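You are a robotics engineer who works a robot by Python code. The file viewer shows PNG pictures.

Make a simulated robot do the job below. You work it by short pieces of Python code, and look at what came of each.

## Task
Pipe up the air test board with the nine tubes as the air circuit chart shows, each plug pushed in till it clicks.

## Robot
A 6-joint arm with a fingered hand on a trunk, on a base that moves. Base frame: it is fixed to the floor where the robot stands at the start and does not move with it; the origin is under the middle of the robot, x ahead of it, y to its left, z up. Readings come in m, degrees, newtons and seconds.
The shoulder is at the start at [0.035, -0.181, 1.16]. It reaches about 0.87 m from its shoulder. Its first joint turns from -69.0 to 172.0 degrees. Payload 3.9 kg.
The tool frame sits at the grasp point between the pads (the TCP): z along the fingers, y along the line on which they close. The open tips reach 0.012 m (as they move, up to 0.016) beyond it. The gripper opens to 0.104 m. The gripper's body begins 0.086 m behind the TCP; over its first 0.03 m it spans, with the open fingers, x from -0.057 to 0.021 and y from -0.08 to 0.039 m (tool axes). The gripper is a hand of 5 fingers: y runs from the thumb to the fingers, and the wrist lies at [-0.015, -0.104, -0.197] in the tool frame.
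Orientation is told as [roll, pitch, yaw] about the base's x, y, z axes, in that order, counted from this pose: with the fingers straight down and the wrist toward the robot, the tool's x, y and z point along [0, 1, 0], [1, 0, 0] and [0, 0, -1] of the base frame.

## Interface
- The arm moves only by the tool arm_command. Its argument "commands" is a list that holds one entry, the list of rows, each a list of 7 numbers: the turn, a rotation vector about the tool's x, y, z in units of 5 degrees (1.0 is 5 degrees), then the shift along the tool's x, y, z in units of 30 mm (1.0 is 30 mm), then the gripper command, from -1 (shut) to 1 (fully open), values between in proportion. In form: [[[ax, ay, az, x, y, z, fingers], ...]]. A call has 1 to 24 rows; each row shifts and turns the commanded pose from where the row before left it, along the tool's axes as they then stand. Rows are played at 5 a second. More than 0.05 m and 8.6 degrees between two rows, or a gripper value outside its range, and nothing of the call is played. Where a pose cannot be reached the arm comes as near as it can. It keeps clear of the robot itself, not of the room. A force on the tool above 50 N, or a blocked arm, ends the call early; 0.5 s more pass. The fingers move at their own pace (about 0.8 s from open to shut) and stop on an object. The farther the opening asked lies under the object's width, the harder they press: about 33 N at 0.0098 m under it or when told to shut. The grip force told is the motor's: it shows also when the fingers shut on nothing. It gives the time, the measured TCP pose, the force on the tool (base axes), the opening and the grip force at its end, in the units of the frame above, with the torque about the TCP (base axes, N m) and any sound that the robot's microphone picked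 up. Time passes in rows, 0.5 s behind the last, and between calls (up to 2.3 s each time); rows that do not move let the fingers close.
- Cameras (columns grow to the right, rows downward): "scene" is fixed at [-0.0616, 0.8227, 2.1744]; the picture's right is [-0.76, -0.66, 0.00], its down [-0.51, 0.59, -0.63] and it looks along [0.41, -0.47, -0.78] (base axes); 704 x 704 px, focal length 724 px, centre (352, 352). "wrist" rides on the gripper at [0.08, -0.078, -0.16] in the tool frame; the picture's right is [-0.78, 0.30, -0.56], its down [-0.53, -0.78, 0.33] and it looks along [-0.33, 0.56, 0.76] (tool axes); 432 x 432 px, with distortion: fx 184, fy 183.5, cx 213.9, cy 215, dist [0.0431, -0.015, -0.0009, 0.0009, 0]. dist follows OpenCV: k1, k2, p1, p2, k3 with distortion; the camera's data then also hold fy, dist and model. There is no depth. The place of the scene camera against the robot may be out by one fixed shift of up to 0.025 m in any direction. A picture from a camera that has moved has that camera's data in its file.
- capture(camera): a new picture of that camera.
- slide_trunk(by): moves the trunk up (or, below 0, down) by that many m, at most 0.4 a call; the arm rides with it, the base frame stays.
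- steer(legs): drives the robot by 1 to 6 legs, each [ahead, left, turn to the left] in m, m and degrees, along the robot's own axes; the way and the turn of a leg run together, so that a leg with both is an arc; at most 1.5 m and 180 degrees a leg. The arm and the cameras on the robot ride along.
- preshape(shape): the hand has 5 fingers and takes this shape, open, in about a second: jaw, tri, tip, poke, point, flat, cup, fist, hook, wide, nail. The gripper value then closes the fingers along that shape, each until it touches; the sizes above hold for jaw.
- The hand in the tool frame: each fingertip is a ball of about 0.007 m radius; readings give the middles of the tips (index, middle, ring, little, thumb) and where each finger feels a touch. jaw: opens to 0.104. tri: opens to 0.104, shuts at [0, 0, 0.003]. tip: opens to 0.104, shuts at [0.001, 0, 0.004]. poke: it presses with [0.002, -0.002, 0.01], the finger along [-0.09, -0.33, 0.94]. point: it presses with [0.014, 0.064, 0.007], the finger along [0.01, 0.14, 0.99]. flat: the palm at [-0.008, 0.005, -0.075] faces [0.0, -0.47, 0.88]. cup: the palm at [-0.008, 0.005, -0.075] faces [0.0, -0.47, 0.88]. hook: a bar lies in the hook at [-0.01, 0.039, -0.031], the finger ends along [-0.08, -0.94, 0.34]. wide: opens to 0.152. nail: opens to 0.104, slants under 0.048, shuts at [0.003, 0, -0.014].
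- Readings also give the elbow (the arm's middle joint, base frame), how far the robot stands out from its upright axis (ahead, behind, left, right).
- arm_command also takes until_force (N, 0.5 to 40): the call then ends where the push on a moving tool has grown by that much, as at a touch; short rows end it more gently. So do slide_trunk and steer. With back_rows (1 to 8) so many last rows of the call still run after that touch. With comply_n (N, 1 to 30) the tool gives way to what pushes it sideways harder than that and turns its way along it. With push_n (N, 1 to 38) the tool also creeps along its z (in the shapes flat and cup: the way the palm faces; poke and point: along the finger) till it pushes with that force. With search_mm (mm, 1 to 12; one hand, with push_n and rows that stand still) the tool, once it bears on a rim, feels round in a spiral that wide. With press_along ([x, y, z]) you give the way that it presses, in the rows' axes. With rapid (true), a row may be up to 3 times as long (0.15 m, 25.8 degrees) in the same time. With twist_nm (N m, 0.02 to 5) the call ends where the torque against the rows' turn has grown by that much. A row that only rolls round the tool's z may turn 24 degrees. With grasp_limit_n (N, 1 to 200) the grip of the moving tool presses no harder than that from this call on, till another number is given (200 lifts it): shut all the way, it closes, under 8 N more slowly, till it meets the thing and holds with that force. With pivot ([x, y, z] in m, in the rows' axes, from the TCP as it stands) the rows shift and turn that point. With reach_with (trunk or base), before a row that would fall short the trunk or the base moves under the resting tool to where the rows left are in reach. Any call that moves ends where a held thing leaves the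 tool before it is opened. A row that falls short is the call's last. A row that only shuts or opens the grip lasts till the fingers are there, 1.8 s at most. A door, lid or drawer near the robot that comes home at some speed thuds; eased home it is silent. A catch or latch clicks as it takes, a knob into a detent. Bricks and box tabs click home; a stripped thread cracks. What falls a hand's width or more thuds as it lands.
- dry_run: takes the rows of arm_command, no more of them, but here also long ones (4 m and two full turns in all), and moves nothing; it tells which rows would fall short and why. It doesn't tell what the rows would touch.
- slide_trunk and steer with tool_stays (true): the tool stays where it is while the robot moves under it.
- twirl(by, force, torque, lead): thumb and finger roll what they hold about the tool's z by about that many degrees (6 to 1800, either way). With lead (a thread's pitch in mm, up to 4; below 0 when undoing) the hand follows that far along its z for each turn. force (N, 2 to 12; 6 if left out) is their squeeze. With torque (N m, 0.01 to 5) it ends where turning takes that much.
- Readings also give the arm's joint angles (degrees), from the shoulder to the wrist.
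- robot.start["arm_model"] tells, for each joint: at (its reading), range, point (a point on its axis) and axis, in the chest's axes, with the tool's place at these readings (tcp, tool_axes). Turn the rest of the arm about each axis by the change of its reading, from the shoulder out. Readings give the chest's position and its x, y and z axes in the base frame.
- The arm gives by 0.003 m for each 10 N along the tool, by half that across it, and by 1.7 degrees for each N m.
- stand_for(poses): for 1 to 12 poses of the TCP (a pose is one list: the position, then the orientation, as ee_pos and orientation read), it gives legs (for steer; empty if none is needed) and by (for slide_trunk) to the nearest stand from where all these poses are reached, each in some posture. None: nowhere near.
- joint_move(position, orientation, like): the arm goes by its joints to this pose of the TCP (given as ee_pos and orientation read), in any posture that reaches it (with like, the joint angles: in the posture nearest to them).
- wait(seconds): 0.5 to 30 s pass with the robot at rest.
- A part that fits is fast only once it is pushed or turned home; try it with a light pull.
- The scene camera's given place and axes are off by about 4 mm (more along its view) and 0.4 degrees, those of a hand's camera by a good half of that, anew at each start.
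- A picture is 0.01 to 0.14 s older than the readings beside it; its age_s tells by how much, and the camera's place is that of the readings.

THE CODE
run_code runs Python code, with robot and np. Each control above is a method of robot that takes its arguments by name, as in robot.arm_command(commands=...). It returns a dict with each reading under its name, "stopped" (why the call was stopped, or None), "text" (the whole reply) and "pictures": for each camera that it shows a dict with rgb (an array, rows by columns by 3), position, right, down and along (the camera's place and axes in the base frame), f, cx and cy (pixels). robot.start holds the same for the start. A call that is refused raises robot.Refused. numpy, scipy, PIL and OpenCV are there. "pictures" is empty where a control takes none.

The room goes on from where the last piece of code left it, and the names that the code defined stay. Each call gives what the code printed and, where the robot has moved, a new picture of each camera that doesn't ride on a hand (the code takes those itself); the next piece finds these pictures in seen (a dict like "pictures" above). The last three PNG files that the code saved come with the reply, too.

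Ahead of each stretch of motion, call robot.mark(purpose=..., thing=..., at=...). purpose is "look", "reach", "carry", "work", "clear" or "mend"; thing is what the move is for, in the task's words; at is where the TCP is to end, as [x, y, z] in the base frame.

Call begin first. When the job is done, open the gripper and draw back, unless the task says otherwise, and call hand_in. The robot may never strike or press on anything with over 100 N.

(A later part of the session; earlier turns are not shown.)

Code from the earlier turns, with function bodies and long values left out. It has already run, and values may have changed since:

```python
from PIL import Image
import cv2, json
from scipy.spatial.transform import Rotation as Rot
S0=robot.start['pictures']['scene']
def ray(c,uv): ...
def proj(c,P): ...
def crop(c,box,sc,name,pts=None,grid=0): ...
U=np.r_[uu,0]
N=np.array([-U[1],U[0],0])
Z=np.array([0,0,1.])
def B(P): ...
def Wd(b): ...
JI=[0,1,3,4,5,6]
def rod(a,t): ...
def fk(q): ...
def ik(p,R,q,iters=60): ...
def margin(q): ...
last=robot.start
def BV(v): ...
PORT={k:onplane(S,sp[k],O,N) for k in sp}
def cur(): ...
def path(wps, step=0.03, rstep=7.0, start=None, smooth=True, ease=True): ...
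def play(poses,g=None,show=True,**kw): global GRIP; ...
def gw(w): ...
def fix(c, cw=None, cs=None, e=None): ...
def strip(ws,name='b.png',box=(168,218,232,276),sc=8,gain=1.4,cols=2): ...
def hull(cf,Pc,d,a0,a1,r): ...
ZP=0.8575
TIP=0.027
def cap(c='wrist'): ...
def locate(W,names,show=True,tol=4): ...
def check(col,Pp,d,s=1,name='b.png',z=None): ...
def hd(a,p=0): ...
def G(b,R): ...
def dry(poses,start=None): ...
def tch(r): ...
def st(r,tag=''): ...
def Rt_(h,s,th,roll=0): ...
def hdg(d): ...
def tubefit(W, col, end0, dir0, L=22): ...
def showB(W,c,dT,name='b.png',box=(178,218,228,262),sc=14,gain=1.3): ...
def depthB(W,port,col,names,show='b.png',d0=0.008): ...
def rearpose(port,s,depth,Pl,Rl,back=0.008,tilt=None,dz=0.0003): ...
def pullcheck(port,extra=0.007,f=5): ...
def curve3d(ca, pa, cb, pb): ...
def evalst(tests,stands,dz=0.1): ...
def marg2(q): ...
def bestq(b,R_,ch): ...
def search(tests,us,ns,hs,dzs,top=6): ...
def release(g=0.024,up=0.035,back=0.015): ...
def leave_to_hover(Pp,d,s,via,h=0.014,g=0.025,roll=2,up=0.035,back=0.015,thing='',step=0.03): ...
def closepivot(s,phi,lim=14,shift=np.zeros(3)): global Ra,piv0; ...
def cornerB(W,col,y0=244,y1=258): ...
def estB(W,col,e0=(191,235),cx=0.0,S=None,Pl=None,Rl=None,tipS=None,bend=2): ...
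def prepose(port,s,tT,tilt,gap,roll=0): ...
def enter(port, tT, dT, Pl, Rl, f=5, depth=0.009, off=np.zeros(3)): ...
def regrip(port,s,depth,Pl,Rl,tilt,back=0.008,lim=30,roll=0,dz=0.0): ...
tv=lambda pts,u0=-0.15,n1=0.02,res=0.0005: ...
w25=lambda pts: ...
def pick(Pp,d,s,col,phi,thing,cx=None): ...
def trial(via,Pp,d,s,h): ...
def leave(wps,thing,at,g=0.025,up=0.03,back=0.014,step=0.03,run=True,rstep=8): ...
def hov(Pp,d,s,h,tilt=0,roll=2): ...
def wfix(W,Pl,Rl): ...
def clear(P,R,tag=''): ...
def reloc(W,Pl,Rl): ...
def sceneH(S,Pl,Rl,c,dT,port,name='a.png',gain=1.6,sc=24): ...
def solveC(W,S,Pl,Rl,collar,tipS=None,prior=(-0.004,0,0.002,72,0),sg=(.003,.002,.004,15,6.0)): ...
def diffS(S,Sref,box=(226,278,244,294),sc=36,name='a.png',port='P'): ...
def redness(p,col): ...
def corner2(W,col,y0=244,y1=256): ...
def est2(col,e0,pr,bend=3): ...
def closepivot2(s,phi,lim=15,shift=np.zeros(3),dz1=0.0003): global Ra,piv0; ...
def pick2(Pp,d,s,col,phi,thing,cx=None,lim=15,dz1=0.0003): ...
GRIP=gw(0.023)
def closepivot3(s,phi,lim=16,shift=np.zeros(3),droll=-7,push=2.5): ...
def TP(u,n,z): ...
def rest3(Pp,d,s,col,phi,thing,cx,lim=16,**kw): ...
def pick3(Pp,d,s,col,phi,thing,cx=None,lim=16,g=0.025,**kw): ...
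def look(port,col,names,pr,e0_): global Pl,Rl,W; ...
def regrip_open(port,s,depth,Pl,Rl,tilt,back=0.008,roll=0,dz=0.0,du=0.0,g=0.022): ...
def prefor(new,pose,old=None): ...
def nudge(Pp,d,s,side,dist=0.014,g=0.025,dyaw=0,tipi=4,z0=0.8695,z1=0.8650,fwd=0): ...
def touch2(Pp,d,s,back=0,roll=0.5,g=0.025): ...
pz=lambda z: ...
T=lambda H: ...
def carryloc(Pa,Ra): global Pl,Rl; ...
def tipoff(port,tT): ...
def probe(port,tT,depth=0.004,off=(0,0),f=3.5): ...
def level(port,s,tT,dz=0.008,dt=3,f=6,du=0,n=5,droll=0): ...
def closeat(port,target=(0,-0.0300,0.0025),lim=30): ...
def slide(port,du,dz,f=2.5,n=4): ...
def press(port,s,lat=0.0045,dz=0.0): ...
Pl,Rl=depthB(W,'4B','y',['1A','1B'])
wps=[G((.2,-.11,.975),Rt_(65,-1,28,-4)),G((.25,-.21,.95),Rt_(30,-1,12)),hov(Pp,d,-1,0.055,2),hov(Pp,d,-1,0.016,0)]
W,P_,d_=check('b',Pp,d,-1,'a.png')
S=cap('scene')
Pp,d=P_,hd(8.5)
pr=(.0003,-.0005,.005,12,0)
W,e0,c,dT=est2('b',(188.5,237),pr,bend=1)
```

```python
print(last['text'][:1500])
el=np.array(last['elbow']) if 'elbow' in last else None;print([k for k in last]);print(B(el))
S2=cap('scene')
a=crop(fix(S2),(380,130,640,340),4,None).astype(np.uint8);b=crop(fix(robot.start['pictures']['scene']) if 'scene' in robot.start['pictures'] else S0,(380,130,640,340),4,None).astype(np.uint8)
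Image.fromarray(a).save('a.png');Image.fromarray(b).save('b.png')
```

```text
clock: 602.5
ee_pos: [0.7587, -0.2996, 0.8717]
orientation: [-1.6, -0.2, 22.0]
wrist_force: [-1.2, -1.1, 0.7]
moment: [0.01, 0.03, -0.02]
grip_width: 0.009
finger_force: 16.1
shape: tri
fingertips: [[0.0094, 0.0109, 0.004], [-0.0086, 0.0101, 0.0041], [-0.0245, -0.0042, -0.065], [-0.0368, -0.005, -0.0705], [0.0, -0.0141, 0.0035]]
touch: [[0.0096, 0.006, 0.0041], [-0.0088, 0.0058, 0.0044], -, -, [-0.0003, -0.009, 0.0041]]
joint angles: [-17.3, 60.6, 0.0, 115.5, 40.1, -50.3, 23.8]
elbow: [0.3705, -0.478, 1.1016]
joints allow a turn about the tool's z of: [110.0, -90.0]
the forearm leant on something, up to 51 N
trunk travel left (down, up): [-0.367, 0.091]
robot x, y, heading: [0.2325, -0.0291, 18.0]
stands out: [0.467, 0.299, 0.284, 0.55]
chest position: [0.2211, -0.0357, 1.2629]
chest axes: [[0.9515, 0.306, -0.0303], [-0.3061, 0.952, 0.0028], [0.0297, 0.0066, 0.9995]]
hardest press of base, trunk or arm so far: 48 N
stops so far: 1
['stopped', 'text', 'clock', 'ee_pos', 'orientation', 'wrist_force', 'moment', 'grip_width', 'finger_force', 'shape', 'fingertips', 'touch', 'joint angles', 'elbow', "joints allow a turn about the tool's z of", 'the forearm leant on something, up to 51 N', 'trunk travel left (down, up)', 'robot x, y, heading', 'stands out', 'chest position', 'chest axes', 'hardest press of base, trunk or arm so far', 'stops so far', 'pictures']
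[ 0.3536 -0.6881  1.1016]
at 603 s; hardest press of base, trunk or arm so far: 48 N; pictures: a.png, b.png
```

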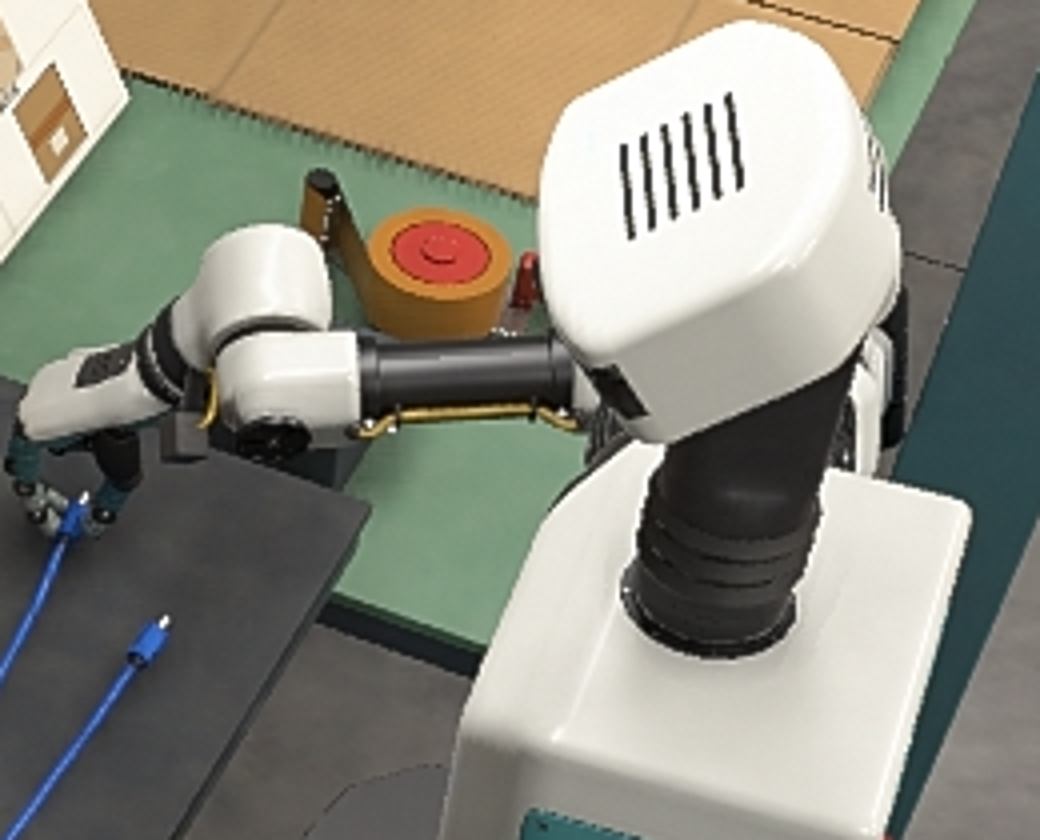

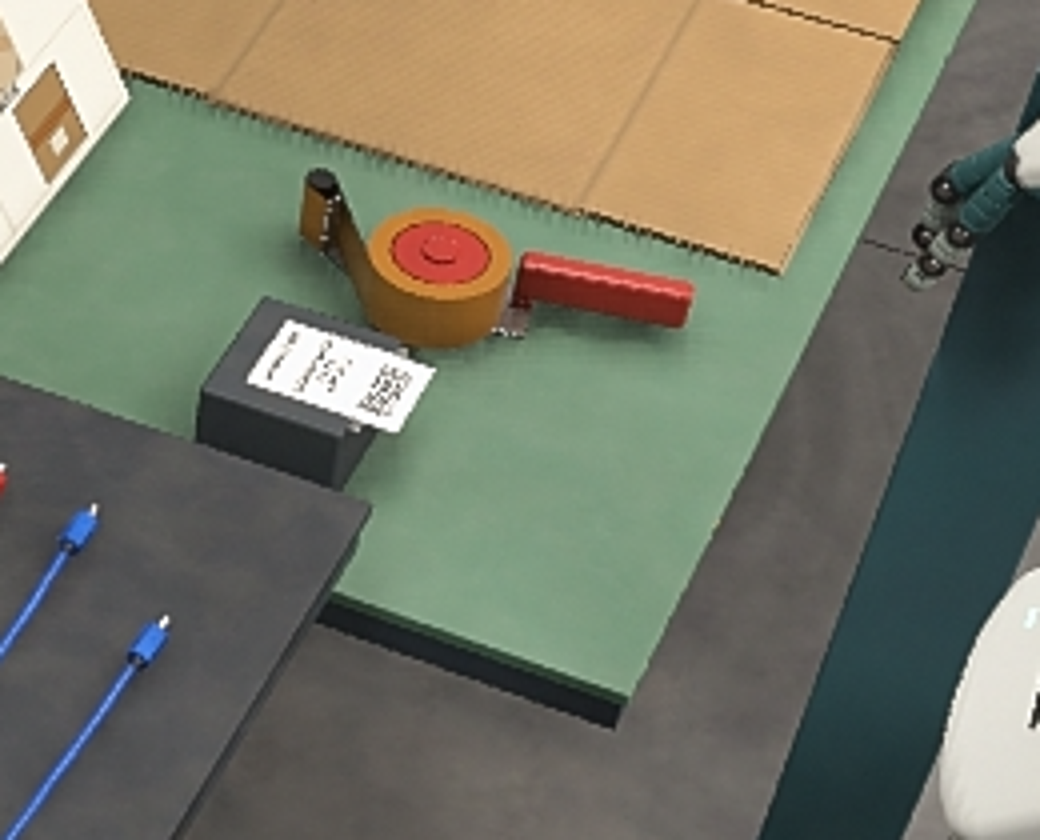

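```python
am=robot.start['arm_model'];print(am)
S0f=fix(robot.start['pictures']['scene'])
for px in [(590,365),(640,200),(700,8),(625,370),(700,165)]:
    o,dr=ray(S0f,px);print(px,[np.round(B(o+dr*(z-o[2])/dr[2])[:2],3).tolist() for z in (0.0,0.5,1.1,1.5)])
Image.fromarray(robot.start['pictures']['scene']['rgb']).save('a.png')
```

```text
{'at': [65.16, 115.18, 0.0, 128.03, 123.07, -93.61, 33.86], 'range': [[-66.0, 170.0], [-23.0, 147.0], [0.0, 0.0], [2.0, 144.0], [-164.0, 164.0], [-115.0, 115.0], [-172.0, 172.0]], 'point': [[0.0403, -0.1073, 0.0015], [0.0403, -0.177, 0.0017], [0.0019, -0.2668, 0.0198], [-0.075, -0.4762, 0.0891], [-0.0212, -0.4431, 0.1685], [0.1214, -0.3789, 0.3163], [0.1586, -0.3792, 0.2757]], 'axis': [[-0.0003, -1.0, 0.0037], [-0.4204, -0.0032, -0.9073], [0.0, 0.0, 0.0], [-0.821, 0.4272, 0.3789], [0.5692, 0.5596, 0.6024], [0.4101, -0.8282, 0.3819], [0.6754, -0.0057, -0.7374]], 'slides': [False, False, False, False, False, False, False], 'tcp': [0.2443, -0.3653, 0.1298], 'tool_axes': [[0.001, 1.0, -0.0068], [0.9954, -0.0003, 0.0956], [0.0956, -0.0068, -0.9954]]}
(590, 365) [[0.941, -0.814], [0.493, -0.81], [-0.045, -0.805], [-0.403, -0.802]]
(640, 200) [[2.015, -0.747], [1.319, -0.759], [0.484, -0.772], [-0.073, -0.781]]
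(700, 8) [[4.099, -0.628], [2.922, -0.667], [1.509, -0.713], [0.568, -0.744]]
(625, 370) [[0.979, -0.939], [0.522, -0.906], [-0.026, -0.866], [-0.391, -0.84]]
(700, 165) [[2.422, -0.944], [1.632, -0.91], [0.684, -0.869], [0.052, -0.841]]
at 603 s; hardest press of base, trunk or arm so far: 48 N; pictures: a.png
```

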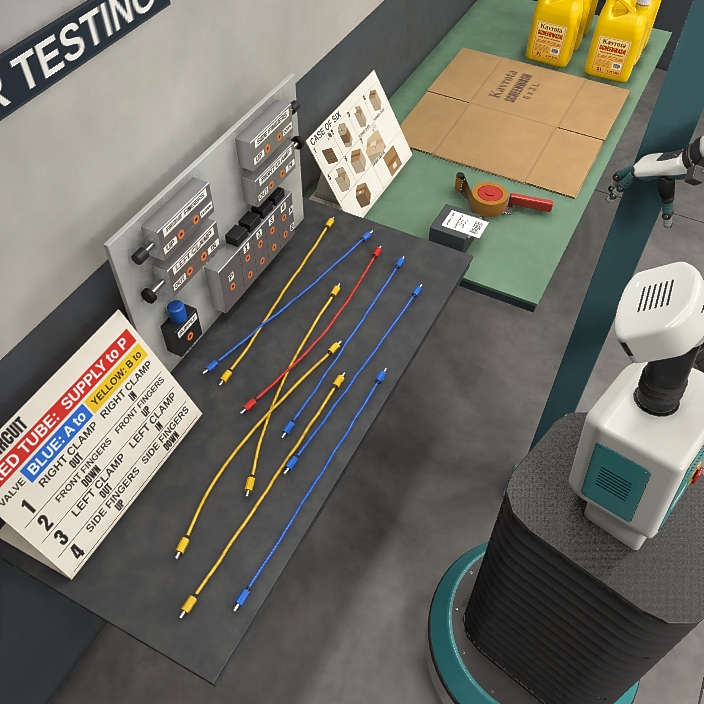

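```python
def pil(q,ch=None):
    c,Rc=(np.array(last['chest position']),np.array(last['chest axes']).T) if ch is None else ch
    pts=fk(np.array(q,float))[2];sh,el,wr=[B(c+Rc@pts[i]) for i in (1,2,4)]
    pp=np.r_[np.linspace(sh,el,8),np.linspace(el,wr,6)]
    du=np.maximum(np.maximum(.30-pp[:,0],pp[:,0]-.46),0);dn=np.maximum(np.maximum(-.88-pp[:,1],pp[:,1]+.75),0)
    return float(np.hypot(du,dn).min()),el
print(pil(last['joint angles']))
def qtrack(ps):
    c=np.array(last['chest position']);Rc=np.array(last['chest axes']).T;q=np.array(last['joint angles'],float);out=[]
    for P,R in ps:
        q,e=ik(Rc.T@(P-c),Rc.T@R,q);out.append((np.round(q[JI]).astype(int).tolist(),round(e*1000,1),int(margin(q)),round(pil(q)[0],3)))
    return out
def go(ps,g=None,**kw):
    t=dry(ps)
    if not t.startswith('every row is in reach'): print('NOT RUN:',t);raise RuntimeError('reach')
    cl=[x[3] for x in qtrack(ps)];c0=pil(last['joint angles'])[0]
    if min(cl)<min(0.12,c0-0.002): print('NOT RUN: pillar',cl);raise RuntimeError('pillar')
    return play(ps,g,**kw)
_bq=bestq
def bestq(b,R_,ch):
    c,Rc=ch;p=Rc.T@(Wd(b)-c);Rr=Rc.T@R_
    for s_ in ([20,25,0,85,20,-70,0],[35,30,0,70,65,-75,-95],[50,15,0,70,-35,-95,90]):
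        q,e=ik(p,Rr,s_,25)
        if e<1e-3 and q[5]<0 and q[1]<90: return min(marg2(q),(pil(q,ch)[0]-0.11)*400),q
    return -99,None
for b,h in (((.265,-.25,ZP),20),((.255,-.22,ZP),30),((.24,-.19,ZP),40),((.23,-.17,ZP),45)):
    print(b,h,qtrack(path([G(b,Rt_(h,-1,0))]))[-1],qtrack(path([G(b,Rt_(h,-1,0)),G(b,Rt_(h,-1,20,-7))]))[-1])
```

```text
(0.07031568450547165, array([ 0.3517, -0.6797,  1.0998]))
(0.265, -0.25, 0.8575) 20 ([-8, 55, 108, 54, -55, -1], np.float64(0.0), 30, 0.09) ([-15, 44, 115, 19, -49, 4], np.float64(0.0), 28, 0.052)
(0.255, -0.22, 0.8575) 30 ([5, 47, 100, 60, -65, -20], np.float64(0.0), 37, 0.129) ([-8, 43, 111, 33, -49, -14], np.float64(0.0), 33, 0.081)
(0.24, -0.19, 0.8575) 40 ([16, 40, 91, 61, -74, -35], np.float64(0.0), 40, 0.175) ([0, 40, 105, 45, -53, -33], np.float64(0.0), 38, 0.117)
(0.23, -0.17, 0.8575) 45 ([22, 36, 85, 60, -79, -43], np.float64(0.0), 35, 0.202) ([6, 38, 101, 50, -56, -42], np.float64(0.0), 43, 0.144)
at 603 s; hardest press of base, trunk or arm so far: 48 N; pictures: none, as the robot has not moved
```

```python
robot.mark(purpose='mend',thing='blue plug: set its angle in the grip away from the pillar',at=Wd([.23,-.17,.863]).tolist())
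R_=Rt_(44,-1,2,0.5)
ps=path([G((.268,-.25,.876),Rt_(17,-1,1)),G((.25,-.2,.876),Rt_(34,-1,1)),G((.232,-.172,.868),R_)],step=0.025,rstep=6)
print([t[3] for t in qtrack(ps)]);r=go(ps,-1)
P,R=cur();r=play([(P-0.004*Z,R),(P-0.008*Z,R),(P-0.012*Z,R)],-1,until_force=2.4,show=False);st(r,'touch');print(pil(last['joint angles']))
W,e0,c,dT=est2('b',e0,pr,bend=1);showB(W,c,dT,'a.png')
```

```text
[0.077, 0.09, 0.109, 0.133, 0.159, 0.185, 0.196]
t 604.9 B [ 0.2321 -0.1772  0.8708] o [-1.8, 0.7, 57.5] F(u,n,z) [-0.6  0.2  0.4] w 0.009 ff 15.9 q [ 21  36  88  57 -79 -40] | stop: None {'touch': [[0.0087, 0.0059, 0.0039], [-0.0089, 0.0065, 0.0048], None, None, [-0.001, -0.0089, 0.0028]], "joints allow a turn about the tool's z of": [200.0, -70.0], 'the forearm leant on something, up to 33 N': '', 'hardest press of base, trunk or arm so far': '48 N', 'stops so far': 1}
touch z 0.8618 w 9.0 ff 15.9 F [ 0.4 -0.8  0.8] stopped in row 3: the force on the tool changed by 
   tips [[9.2, 9.9, 4.1], [-8.6, 10.1, 4.1], [0.0, -14.1, 3.5]] touch [[0.1, -4.0, -0.8], [-0.1, -3.9, 0.0], [0.1, 5.8, -0.4]]
(0.19363222704678434, array([ 0.2444, -0.5513,  1.0176]))
   end [186.2 237.4] ang 32.9 corner 218.8 c [-0.8 -1.2  5.2] theta 1.1 yaw 1.6 tip [-27.8  -0.5   5.7] res [ 0.2 -0.7 -1.4 -0.5]
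at 606 s; hardest press of base, trunk or arm so far: 48 N; pictures: scene, a.png
```

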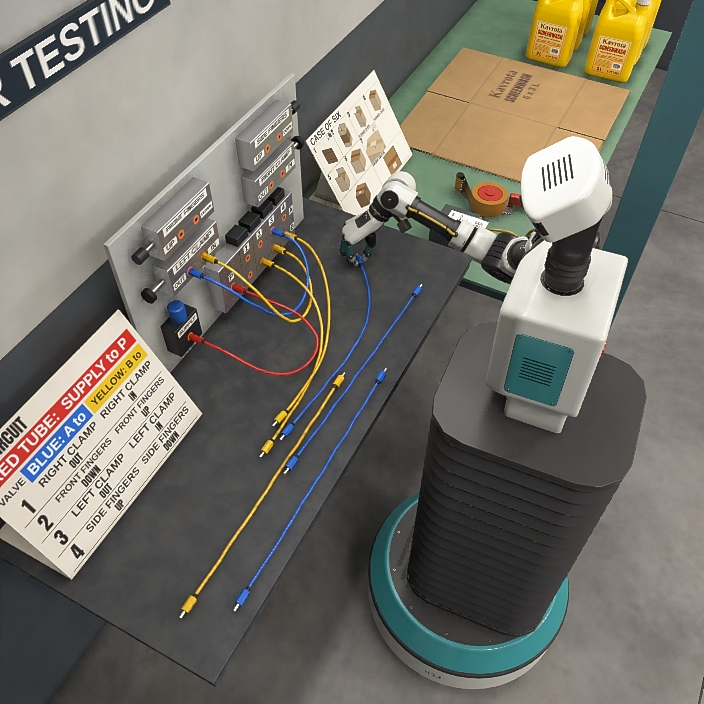

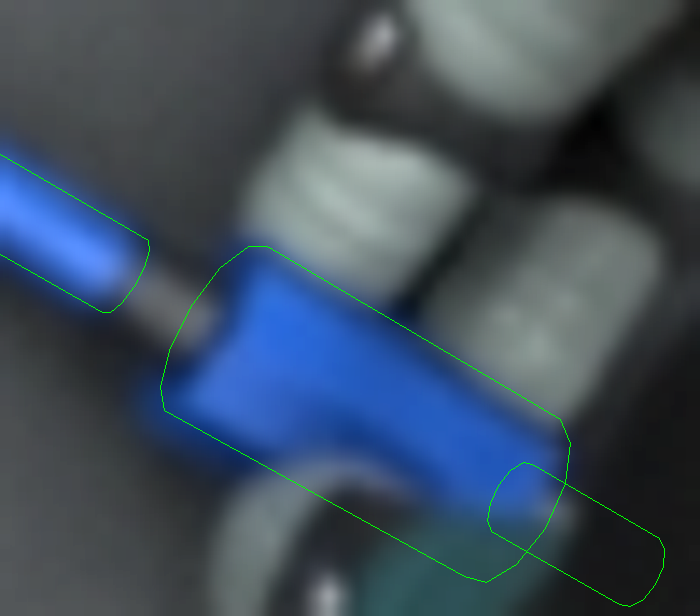

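```python
Ws=closepivot3(-1,19,16,shift=0.0004*Z);print(pil(last['joint angles']),[k for k in last if 'leant' in k])
pr=(.0,-.0005,.005,12,0)
W,e0,c,dT=est2('b',(188.5,237),pr,bend=1);showB(W,c,dT,'a.png')
```

```text
close z 0.8623 w 8.3 ff 5.3 F [0.1 0.4 0.6]  
   tips [[9.5, 11.4, 4.3], [-9.7, 10.9, 4.8], [0.4, -13.9, 2.8]] touch [[-0.8, -6.5, -0.8], [1.0, -4.6, -1.2], [-0.8, 4.0, 0.2]]
pivot z 0.8651 w 8.0 ff 5.2 F [-0.1  0.1  0.2]  
   tips [[8.2, 10.7, 4.5], [-8.8, 9.3, 2.7], [1.1, -13.1, 2.2]] touch [[0.9, -3.5, 0.2], [1.5, -4.2, 2.7], [-0.1, 3.7, 1.0]]
   o [-21.1, -6.1, 57.9]
firm z 0.8696 w 7.2 ff 15.6 F [ 0.6  0.2 -0.5]  
   tips [[9.5, 9.9, 3.7], [-8.8, 9.3, 2.7], [-0.1, -11.5, 1.9]] touch [[-0.7, -3.4, -0.6], [0.6, -4.2, 3.9], [0.9, 3.6, 0.5]]
(0.13592596246369554, array([ 0.2607, -0.6199,  1.0038])) []
   end [191.7 235.8] ang 44.2 corner 213.6 c [ 0.7 -1.2  6.2] theta 29.2 yaw 2.4 tip [-22.9  -0.1  19.3] res [ 0.  -0.4  0.3  0.8]
at 610 s; hardest press of base, trunk or arm so far: 48 N; pictures: scene, a.png
```

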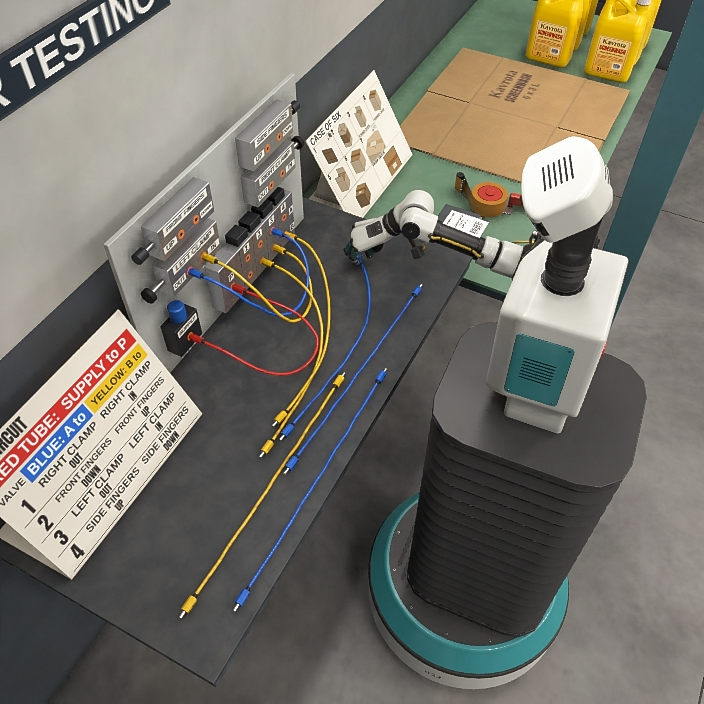

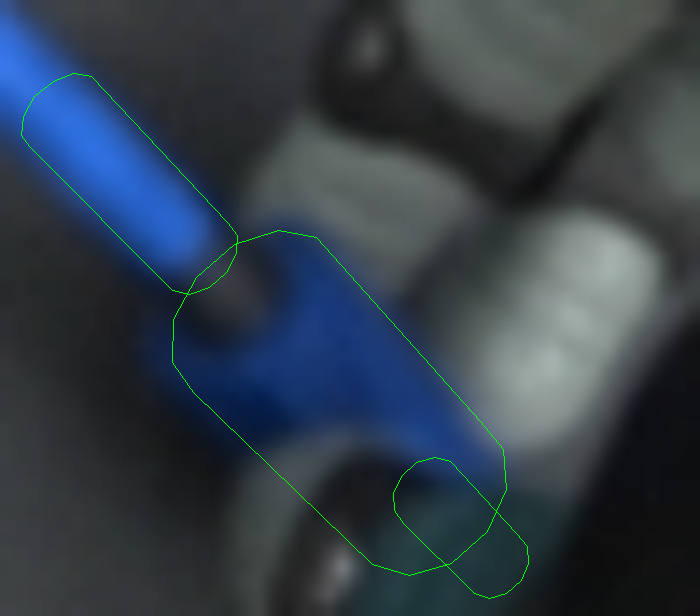

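```python
strip(Ws+[W],'b.png',cols=2,sc=8,gain=1.6,box=(165,215,232,272))
for Wx in Ws: print(tubefit(Wx,'b',(189,236.5),(-0.7,-1),L=10)[:2],corner2(Wx,'b'))
```

```text
(array([185.9925, 236.9929]), np.float64(33.035120387490004)) 218.0625
(array([190.961 , 235.9547]), np.float64(43.82465154165543)) 214.8125
(array([191.6695, 235.818 ]), np.float64(44.23870573908394)) 213.4375
at 610 s; hardest press of base, trunk or arm so far: 48 N; pictures: b.png
```

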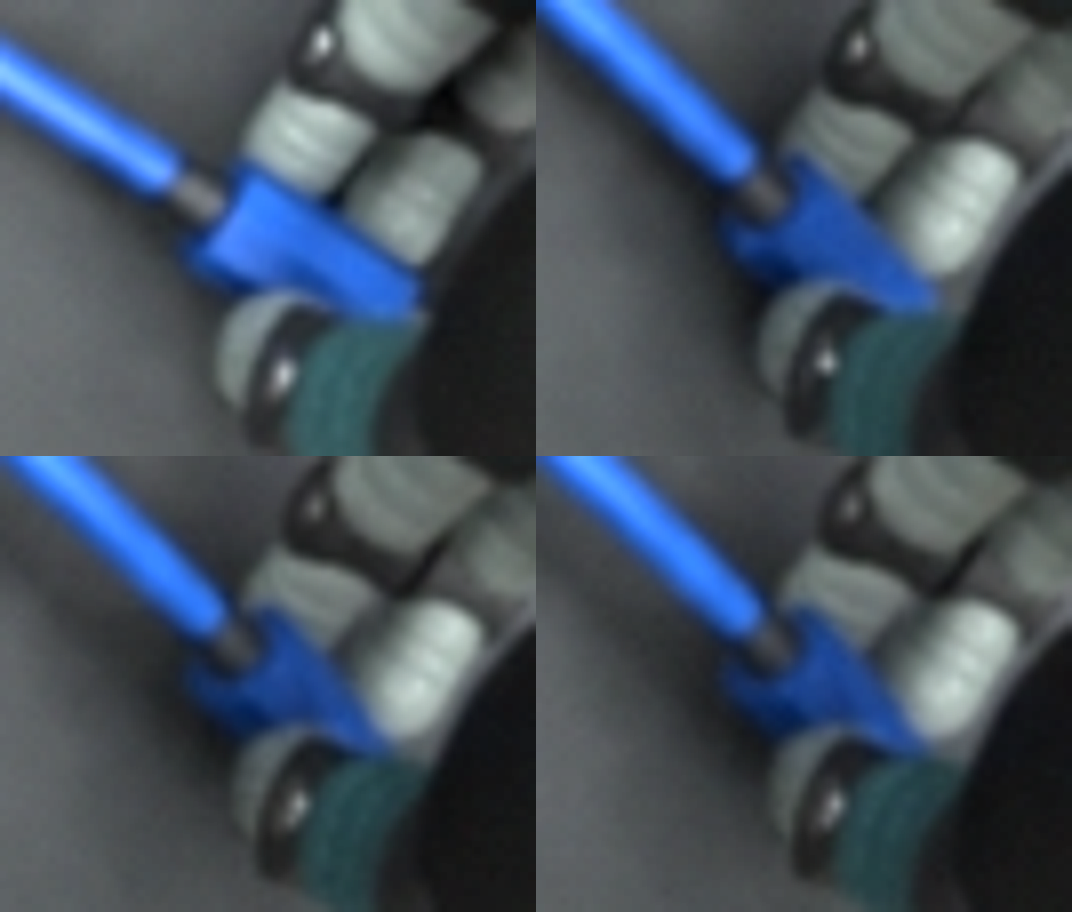

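```python
P,R=cur();pv=P+R@np.array([0.004,0,0.005]);ax=R[:,1]
ps=[(P-0.003*Z,R),(P-0.005*Z,R)]
r=play(ps,-1,grasp_limit_n=4.5,until_force=2.4,show=False);st(r,'down')
P,R=cur();tp=np.array([0.009,0,0.004]);w=P+R@tp;ps=[]
for a in (5,10,10):
    R_=R@rod(np.array([0,-1,0.]),np.radians(-a));ps.append((w-R_@tp,R_))
r=play(ps,-1,push_n=3.5,press_along=(R.T@-Z).tolist(),show=False);st(r,'back');print(r['orientation']);Wb=cap()
print(tubefit(Wb,'b',(189,236.5),(-0.7,-1),L=10)[:2],corner2(Wb,'b'))
P,R=cur();r=play([(P+0.002*Z,R),(P+0.006*Z,R)],-1,grasp_limit_n=16,show=False);st(r,'firm')
W,e0,c,dT=est2('b',(188.5,237),pr,bend=1);showB(W,c,dT,'a.png')
```

```text
down z 0.8652 w 6.7 ff 4.9 F [-0.2 -0.4  0.6] stopped in row 2: the force on the tool changed by 
   tips [[9.5, 9.9, 3.7], [-9.0, 8.8, 4.0], [-0.5, -12.1, 3.6]] touch [[-0.4, -3.9, 0.1], [0.4, -4.3, 2.9], [1.3, 4.4, 0.5]]
back z 0.8657 w 7.2 ff 4.6 F [ 1.  -0.1  5. ]  
   tips [[9.5, 9.9, 3.7], [-9.3, 9.0, 2.8], [1.4, -13.1, 1.8]] touch [[-0.1, -3.7, 0.7], [1.0, -3.5, 3.0], [0.0, 3.8, 2.0]]
[-11.1, -6.2, 58.0]
(array([188.6792, 236.6014]), np.float64(40.2417961013654)) 215.0625
firm z 0.8685 w 6.2 ff 16.0 F [ 0.5 -0.2  0. ]  
   tips [[7.4, 10.0, 3.5], [-9.9, 8.9, 4.0], [0.4, -11.0, 1.9]] touch [[0.0, -3.0, 0.3], [1.8, -3.8, 0.8], [-0.5, 2.8, 1.2]]
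   end [190.8 236. ] ang 43.3 corner 214.2 c [ 0.5 -1.3  6.2] theta 26.1 yaw 2.2 tip [-23.7  -0.3  18. ] res [ 0.1 -0.5 -0.2  0.7]
at 614 s; hardest press of base, trunk or arm so far: 48 N; pictures: scene, a.png
```

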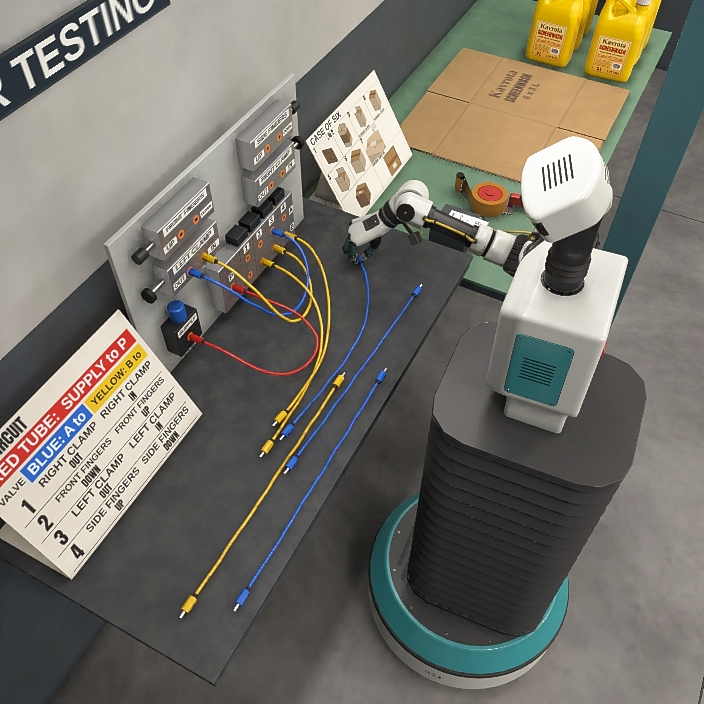

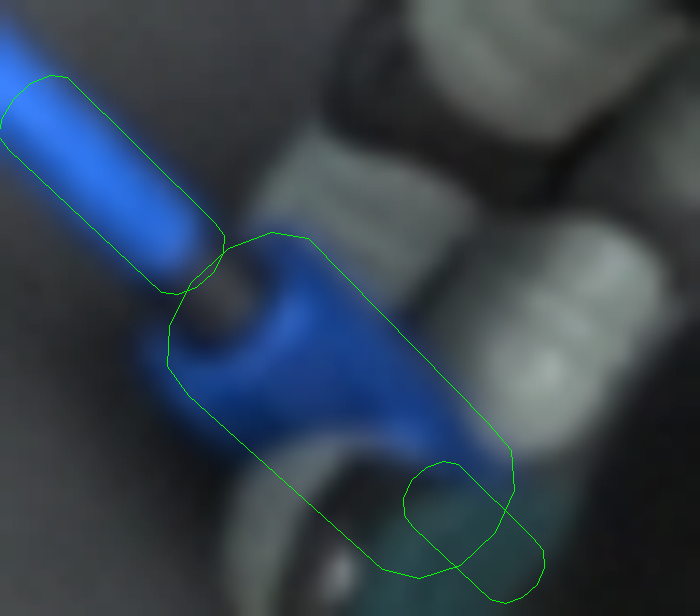

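```python
P,R=cur();dd=-R[:,0]*[1,1,0];h=hdg(dd/np.linalg.norm(dd));R_=Rt_(h,-1,10,-3.5);P0_=P+R@np.array([0,0,.004])-R_@np.array([0,0,.004])
r=play([(P0_-0.002*Z,R_),(P0_-0.003*Z,R_),(P0_-0.006*Z,R_),(P0_-0.010*Z,R_)],[-1,gw(0.019),gw(0.019),gw(0.019)],until_force=3,show=False);st(r,'down');print(r['orientation'])
W,P_,d_=check('b',cur()[0]*[1,1,0]+ZP*Z,hd(h),-1,'a.png');print(B(P_),hdg(d_),h)
```

```text
down z 0.8631 w 21.5 ff 0.0 F [0.3 0.5 1.7] stopped in row 4: the force on the tool changed by 
   tips [[8.3, 17.0, 4.2], [-8.7, 16.5, 3.4], [0.3, -19.1, 2.4]] touch [None, None, [3.5, -1.4, 9.5]]
[-10.2, -3.8, 56.9]
   plug vs pinch: fwd 0.0001 y -0.0020 up -0.0037 yaw -0.6
[ 0.2353 -0.178   0.8575] 42.68849012617715 43.04895352266577
at 615 s; hardest press of base, trunk or arm so far: 48 N; pictures: scene, a.png
```

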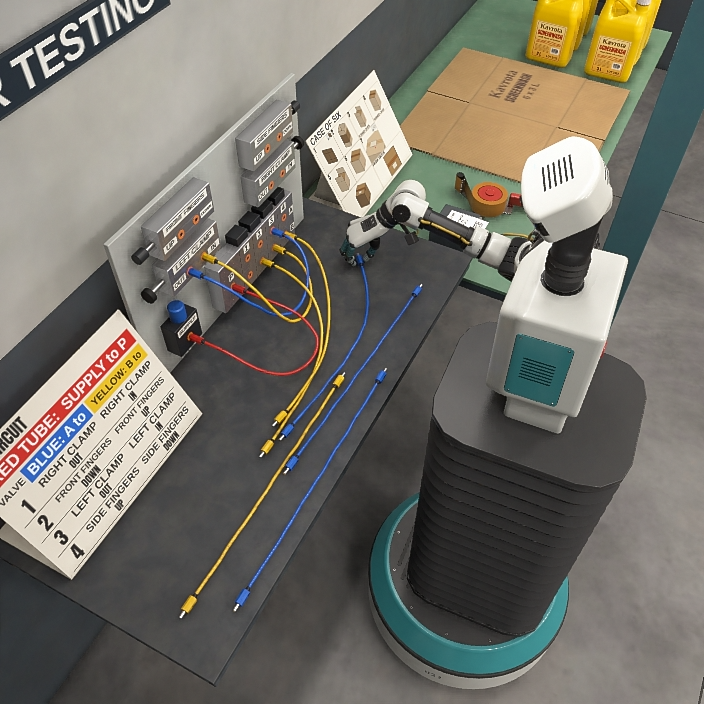

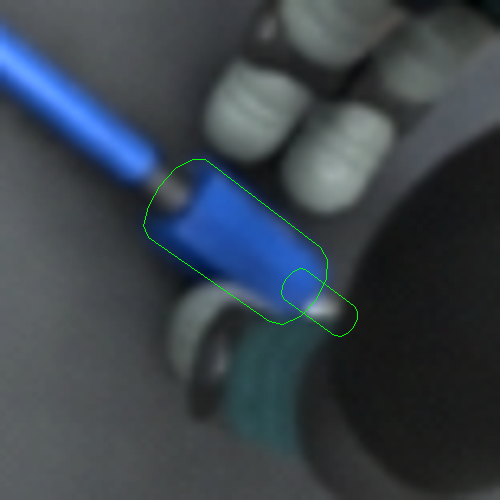

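```python
P,R=cur();R_=Rt_(42.7,-1,9,0);P1=P+R@np.array([0,-0.0012,0])-0.0016*Z
r=play([(P1,R_),(P1,R_)],[GRIP,-1],grasp_limit_n=5,show=False);st(r,'close');Wa=cap()
P,R=cur();r=play([(P+0.001*Z,R),(P+0.006*Z,R)],-1,grasp_limit_n=16,show=False);st(r,'firm')
pr=(.0,-.0005,.005,10,0)
W,e0,c,dT=est2('b',(188,237),pr,bend=1);showB(W,c,dT,'a.png')
```

```text
close z 0.8634 w 14.1 ff 5.0 F [-0.1  0.7  4.4]  
   tips [[9.7, 14.3, 3.0], [-7.6, 13.0, 4.1], [0.6, -11.8, 2.9]] touch [[2.3, -1.7, 5.8], [-0.3, -4.8, 0.2], [-0.5, 4.8, 0.2]]
firm z 0.8676 w 10.4 ff 15.7 F [0.4 0.9 0.2]  
   tips [[8.9, 13.0, 4.2], [-8.7, 11.9, 4.7], [0.6, -11.8, 2.9]] touch [[0.6, -4.0, -1.9], [0.0, -4.4, 0.9], [-0.3, 5.0, -0.2]]
   end [190.3 234.8] ang 37.7 corner 218.3 c [-0.9 -0.3  4.4] theta 14.4 yaw -0.2 tip [-27.1  -0.4  11.1] res [-0.2 -0.   0.  -0.3]
at 618 s; hardest press of base, trunk or arm so far: 48 N; pictures: scene, a.png
```

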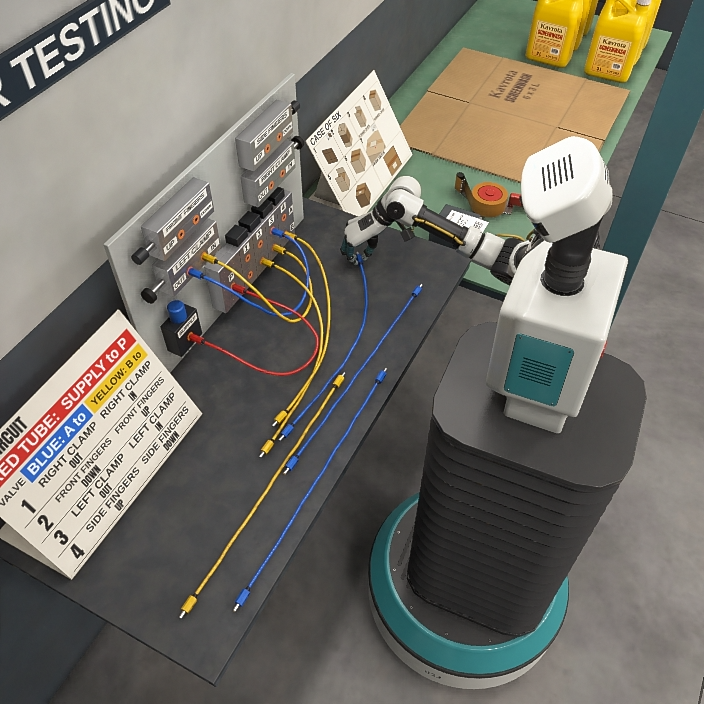

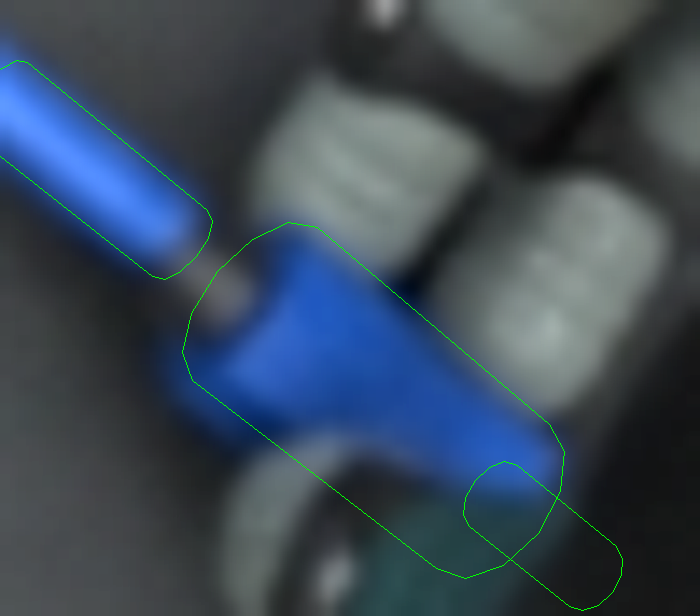

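```python
tT=c+TIP*dT
robot.mark(purpose='carry',thing='blue plug to 4A',at=(PORT['4A']-0.037*N).tolist())
pre=prepose('4A',-1,tT,28,0.009,-3)
wps=[G((.225,-.165,.90),Rt_(50,-1,16,0)),G((.19,-.105,.965),Rt_(75,-1,25,-2)),(pre[0]-0.02*N,pre[1]),pre]
ps=path(wps,step=0.025,rstep=6);tr=qtrack(ps);print(len(ps),[t[2:] for t in tr])
r=go(ps,-1);tch(r)
pr=(-.0007,-.0003,.0046,14,0)
e0,c,dT=look('4A','b',['1A','1B','2A','RC_OUT','RC_IN'],pr,e0);showB(W,c,dT);locate(W,['1A','1B','2A','RC_OUT','RC_IN'],tol=7)
Image.fromarray(cv2.resize(W['rgb'],None,fx=2,fy=2,interpolation=cv2.INTER_CUBIC)).save('a.png')
```

```text
11 [(41, 0.179), (40, 0.183), (38, 0.19), (36, 0.2), (34, 0.209), (31, 0.217), (29, 0.225), (26, 0.233), (24, 0.24), (23, 0.243), (24, 0.245)]
t 620.8 B [ 0.1644 -0.0362  0.9819] o [-28.0, -2.8, 103.5] F(u,n,z) [-0.1 -0.3 -0.5] w 0.0109 ff 16.2 q [ 55  23  58  58 -91 -98] | stop: None {'touch': [[0.0097, 0.009, 0.0031], [-0.0086, 0.0076, 0.005], None, None, [0.0007, -0.0074, 0.003]], "joints allow a turn about the tool's z of": [240.0, -30.0], 'hardest press of base, trunk or arm so far': '48 N', 'stops so far': 1}
   tips [[8.9, 13.0, 4.2], [-8.7, 11.9, 4.7], [-0.3, -10.7, 2.1]] touch [[0.8, -4.0, -1.1], [0.1, -4.3, 0.3], [1.0, 3.3, 0.9]]
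   end [189.8 235.2] ang 40.4 corner 216.8 c [-0.4 -0.7  5.2] theta 17.0 yaw 0.4 tip [-26.2  -0.5  13.1] res [ 0.2 -0.2 -0.6  0.2]

      tip-port [-0.2 -7.7 -3.8] dir [0.01 0.98 0.19] tcp [ -0.9 -37.   -4.5]
1A ([1.95, 0.06], np.float64(1.39)); 1B ([1.84, 0.14], np.float64(1.43)); 2A None; RC_OUT ([7.13, -3.16], np.float64(0.53)); RC_IN None; 
loc-read [-0.0001 -0.0007 -0.0034] rms px 0.12
at 621 s; hardest press of base, trunk or arm so far: 48 N; pictures: scene, b.png, a.png
```

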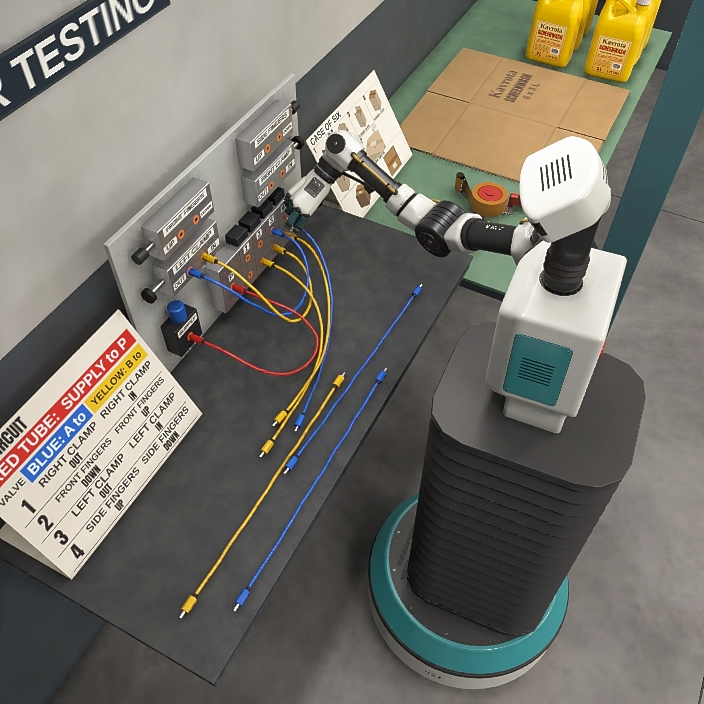

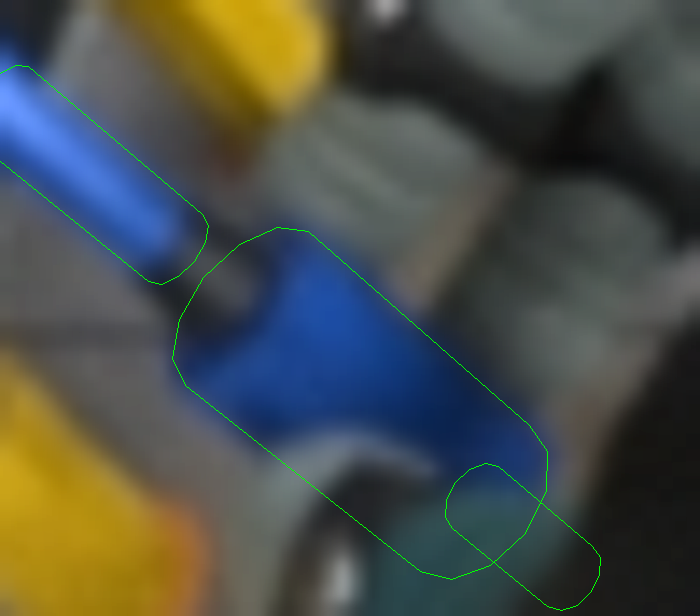

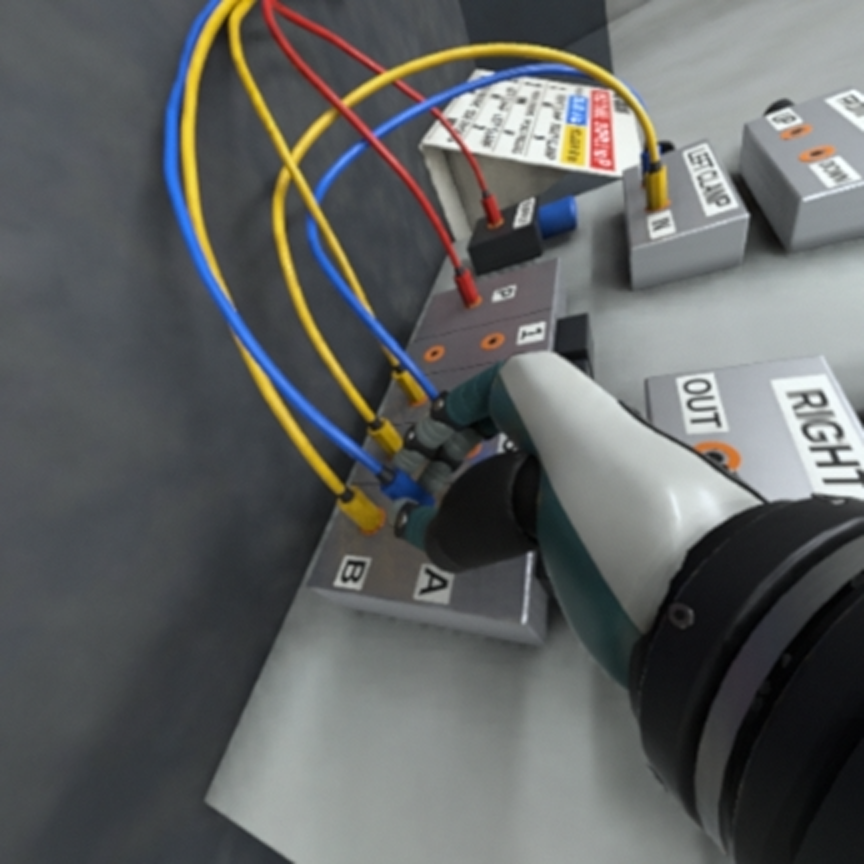

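```python
def overlay(W,Pl,Rl,ports,plugs=(),name='a.png',half=16,sc=12):
    e=np.r_[Pl-W['tcp'],Rot.from_matrix(Rl@W['R'].T).as_rotvec()];cf=fix(W,e=e);out=[]
    for k in ports:
        uv=proj(cf,PORT[k])[0];box=(int(uv[0])-half,int(uv[1])-half,int(uv[0])+half,int(uv[1])+half)
        if min(box)<0 or max(box)>432: continue
        a=np.ascontiguousarray(np.clip(crop(cf,box,sc,None)*1.2,0,255).astype(np.uint8));T=lambda H:np.round(((H+.5-box[:2])*sc-.5)).astype(np.int32)
        t=np.linspace(0,2*np.pi,40)[:,None];cv2.polylines(a,[T(proj(cf,PORT[k]+0.009*(np.cos(t)*U+np.sin(t)*Z)))],True,(0,255,0),1)
        if k in plugs: cv2.polylines(a,[T(hull(cf,PORT[k]-0.014*N,N,-.014,.014,0.0075))],True,(0,255,255),1)
        cv2.putText(a,k,(5,15),0,.5,(255,255,255),1);out.append(a)
    Image.fromarray(np.hstack(out)).save(name)
Pl,Rl=locate(W,['1A','1B','FF_UP','FF_DOWN'],tol=7);print(BV(Pl-PORT['4A'])*1000)
overlay(W,Pl,Rl,['4B','1A','RC_OUT','FF_DOWN'],['4B'],'a.png');overlay(W,*cur(),['4B','1A','RC_OUT','FF_DOWN'],['4B'],'b.png')
```

```text
1A ([1.95, 0.06], np.float64(1.39)); 1B ([1.84, 0.14], np.float64(1.43)); FF_UP ([2.23, 0.22], np.float64(1.0)); FF_DOWN ([2.47, 0.16], np.float64(1.13)); 
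loc-read [-0.     -0.0009 -0.0034] rms px 0.08
[ -0.7759 -37.101   -4.4538]
at 621 s; hardest press of base, trunk or arm so far: 48 N; pictures: a.png, b.png
```

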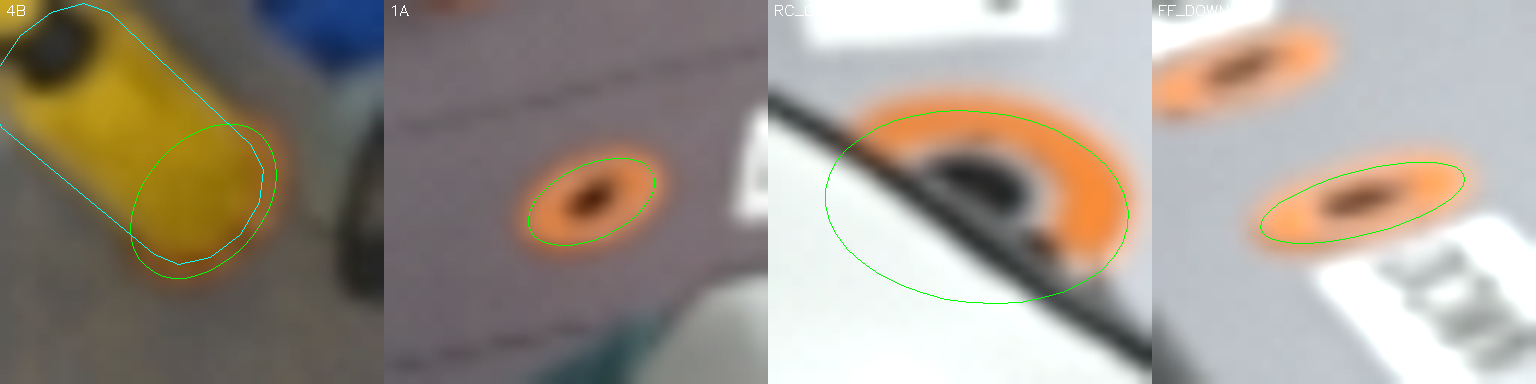

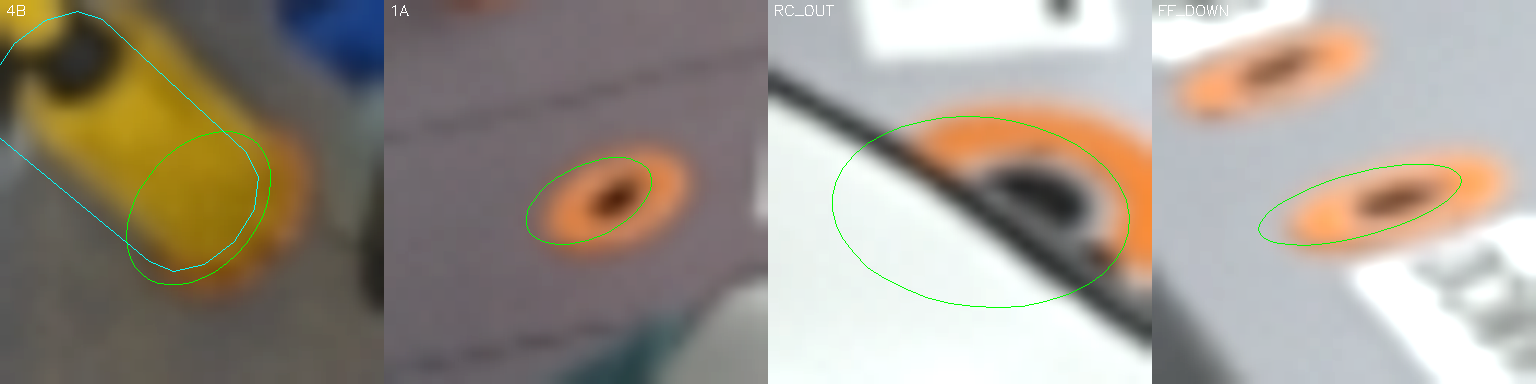

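```python
tT=c+TIP*dT;L4=['1A','1B','FF_UP','FF_DOWN']
robot.mark(purpose='work',thing='blue plug into 4A',at=(PORT['4A']-0.017*N).tolist())
r=probe('4A',tT,0.004,(0.0,-0.0003))
pr=(-.0005,-.0005,.005,17,0)
e0,c,dT=look('4A','b',L4,pr,e0);showB(W,c,dT)
```

```text
probe z 0.9837 w 11.6 ff 16.2 F [ 0.3 -1.6  0.5] stopped in row 5: the force on the tool changed by 
   tips [[8.9, 13.0, 4.2], [-9.6, 12.1, 2.4], [-0.3, -10.7, 2.1]] touch [[0.3, -4.3, -1.6], [1.9, -4.1, 2.8], [0.5, 4.9, 0.5]]
   tip-port [-0.1  0.8 -1.9]
   tcp-port [ -0.8 -27.6   0.7] M_port [-0.01 -0.01 -0.03] o [-28.0, -2.8, 103.4] t 622.4 heard None
   end [189.8 235.1] ang 41.7 corner 216.1 c [-0.  -0.9  5.6] theta 18.8 yaw 0.2 tip [-25.6  -0.8  14.3] res [ 0.2 -0.2 -0.5  0.2]

      tip-port [-0.2  0.7 -1.3] dir [0.01 0.99 0.16] tcp [ -1.  -28.6  -0.7]
at 622 s; hardest press of base, trunk or arm so far: 48 N; pictures: scene, b.png
```

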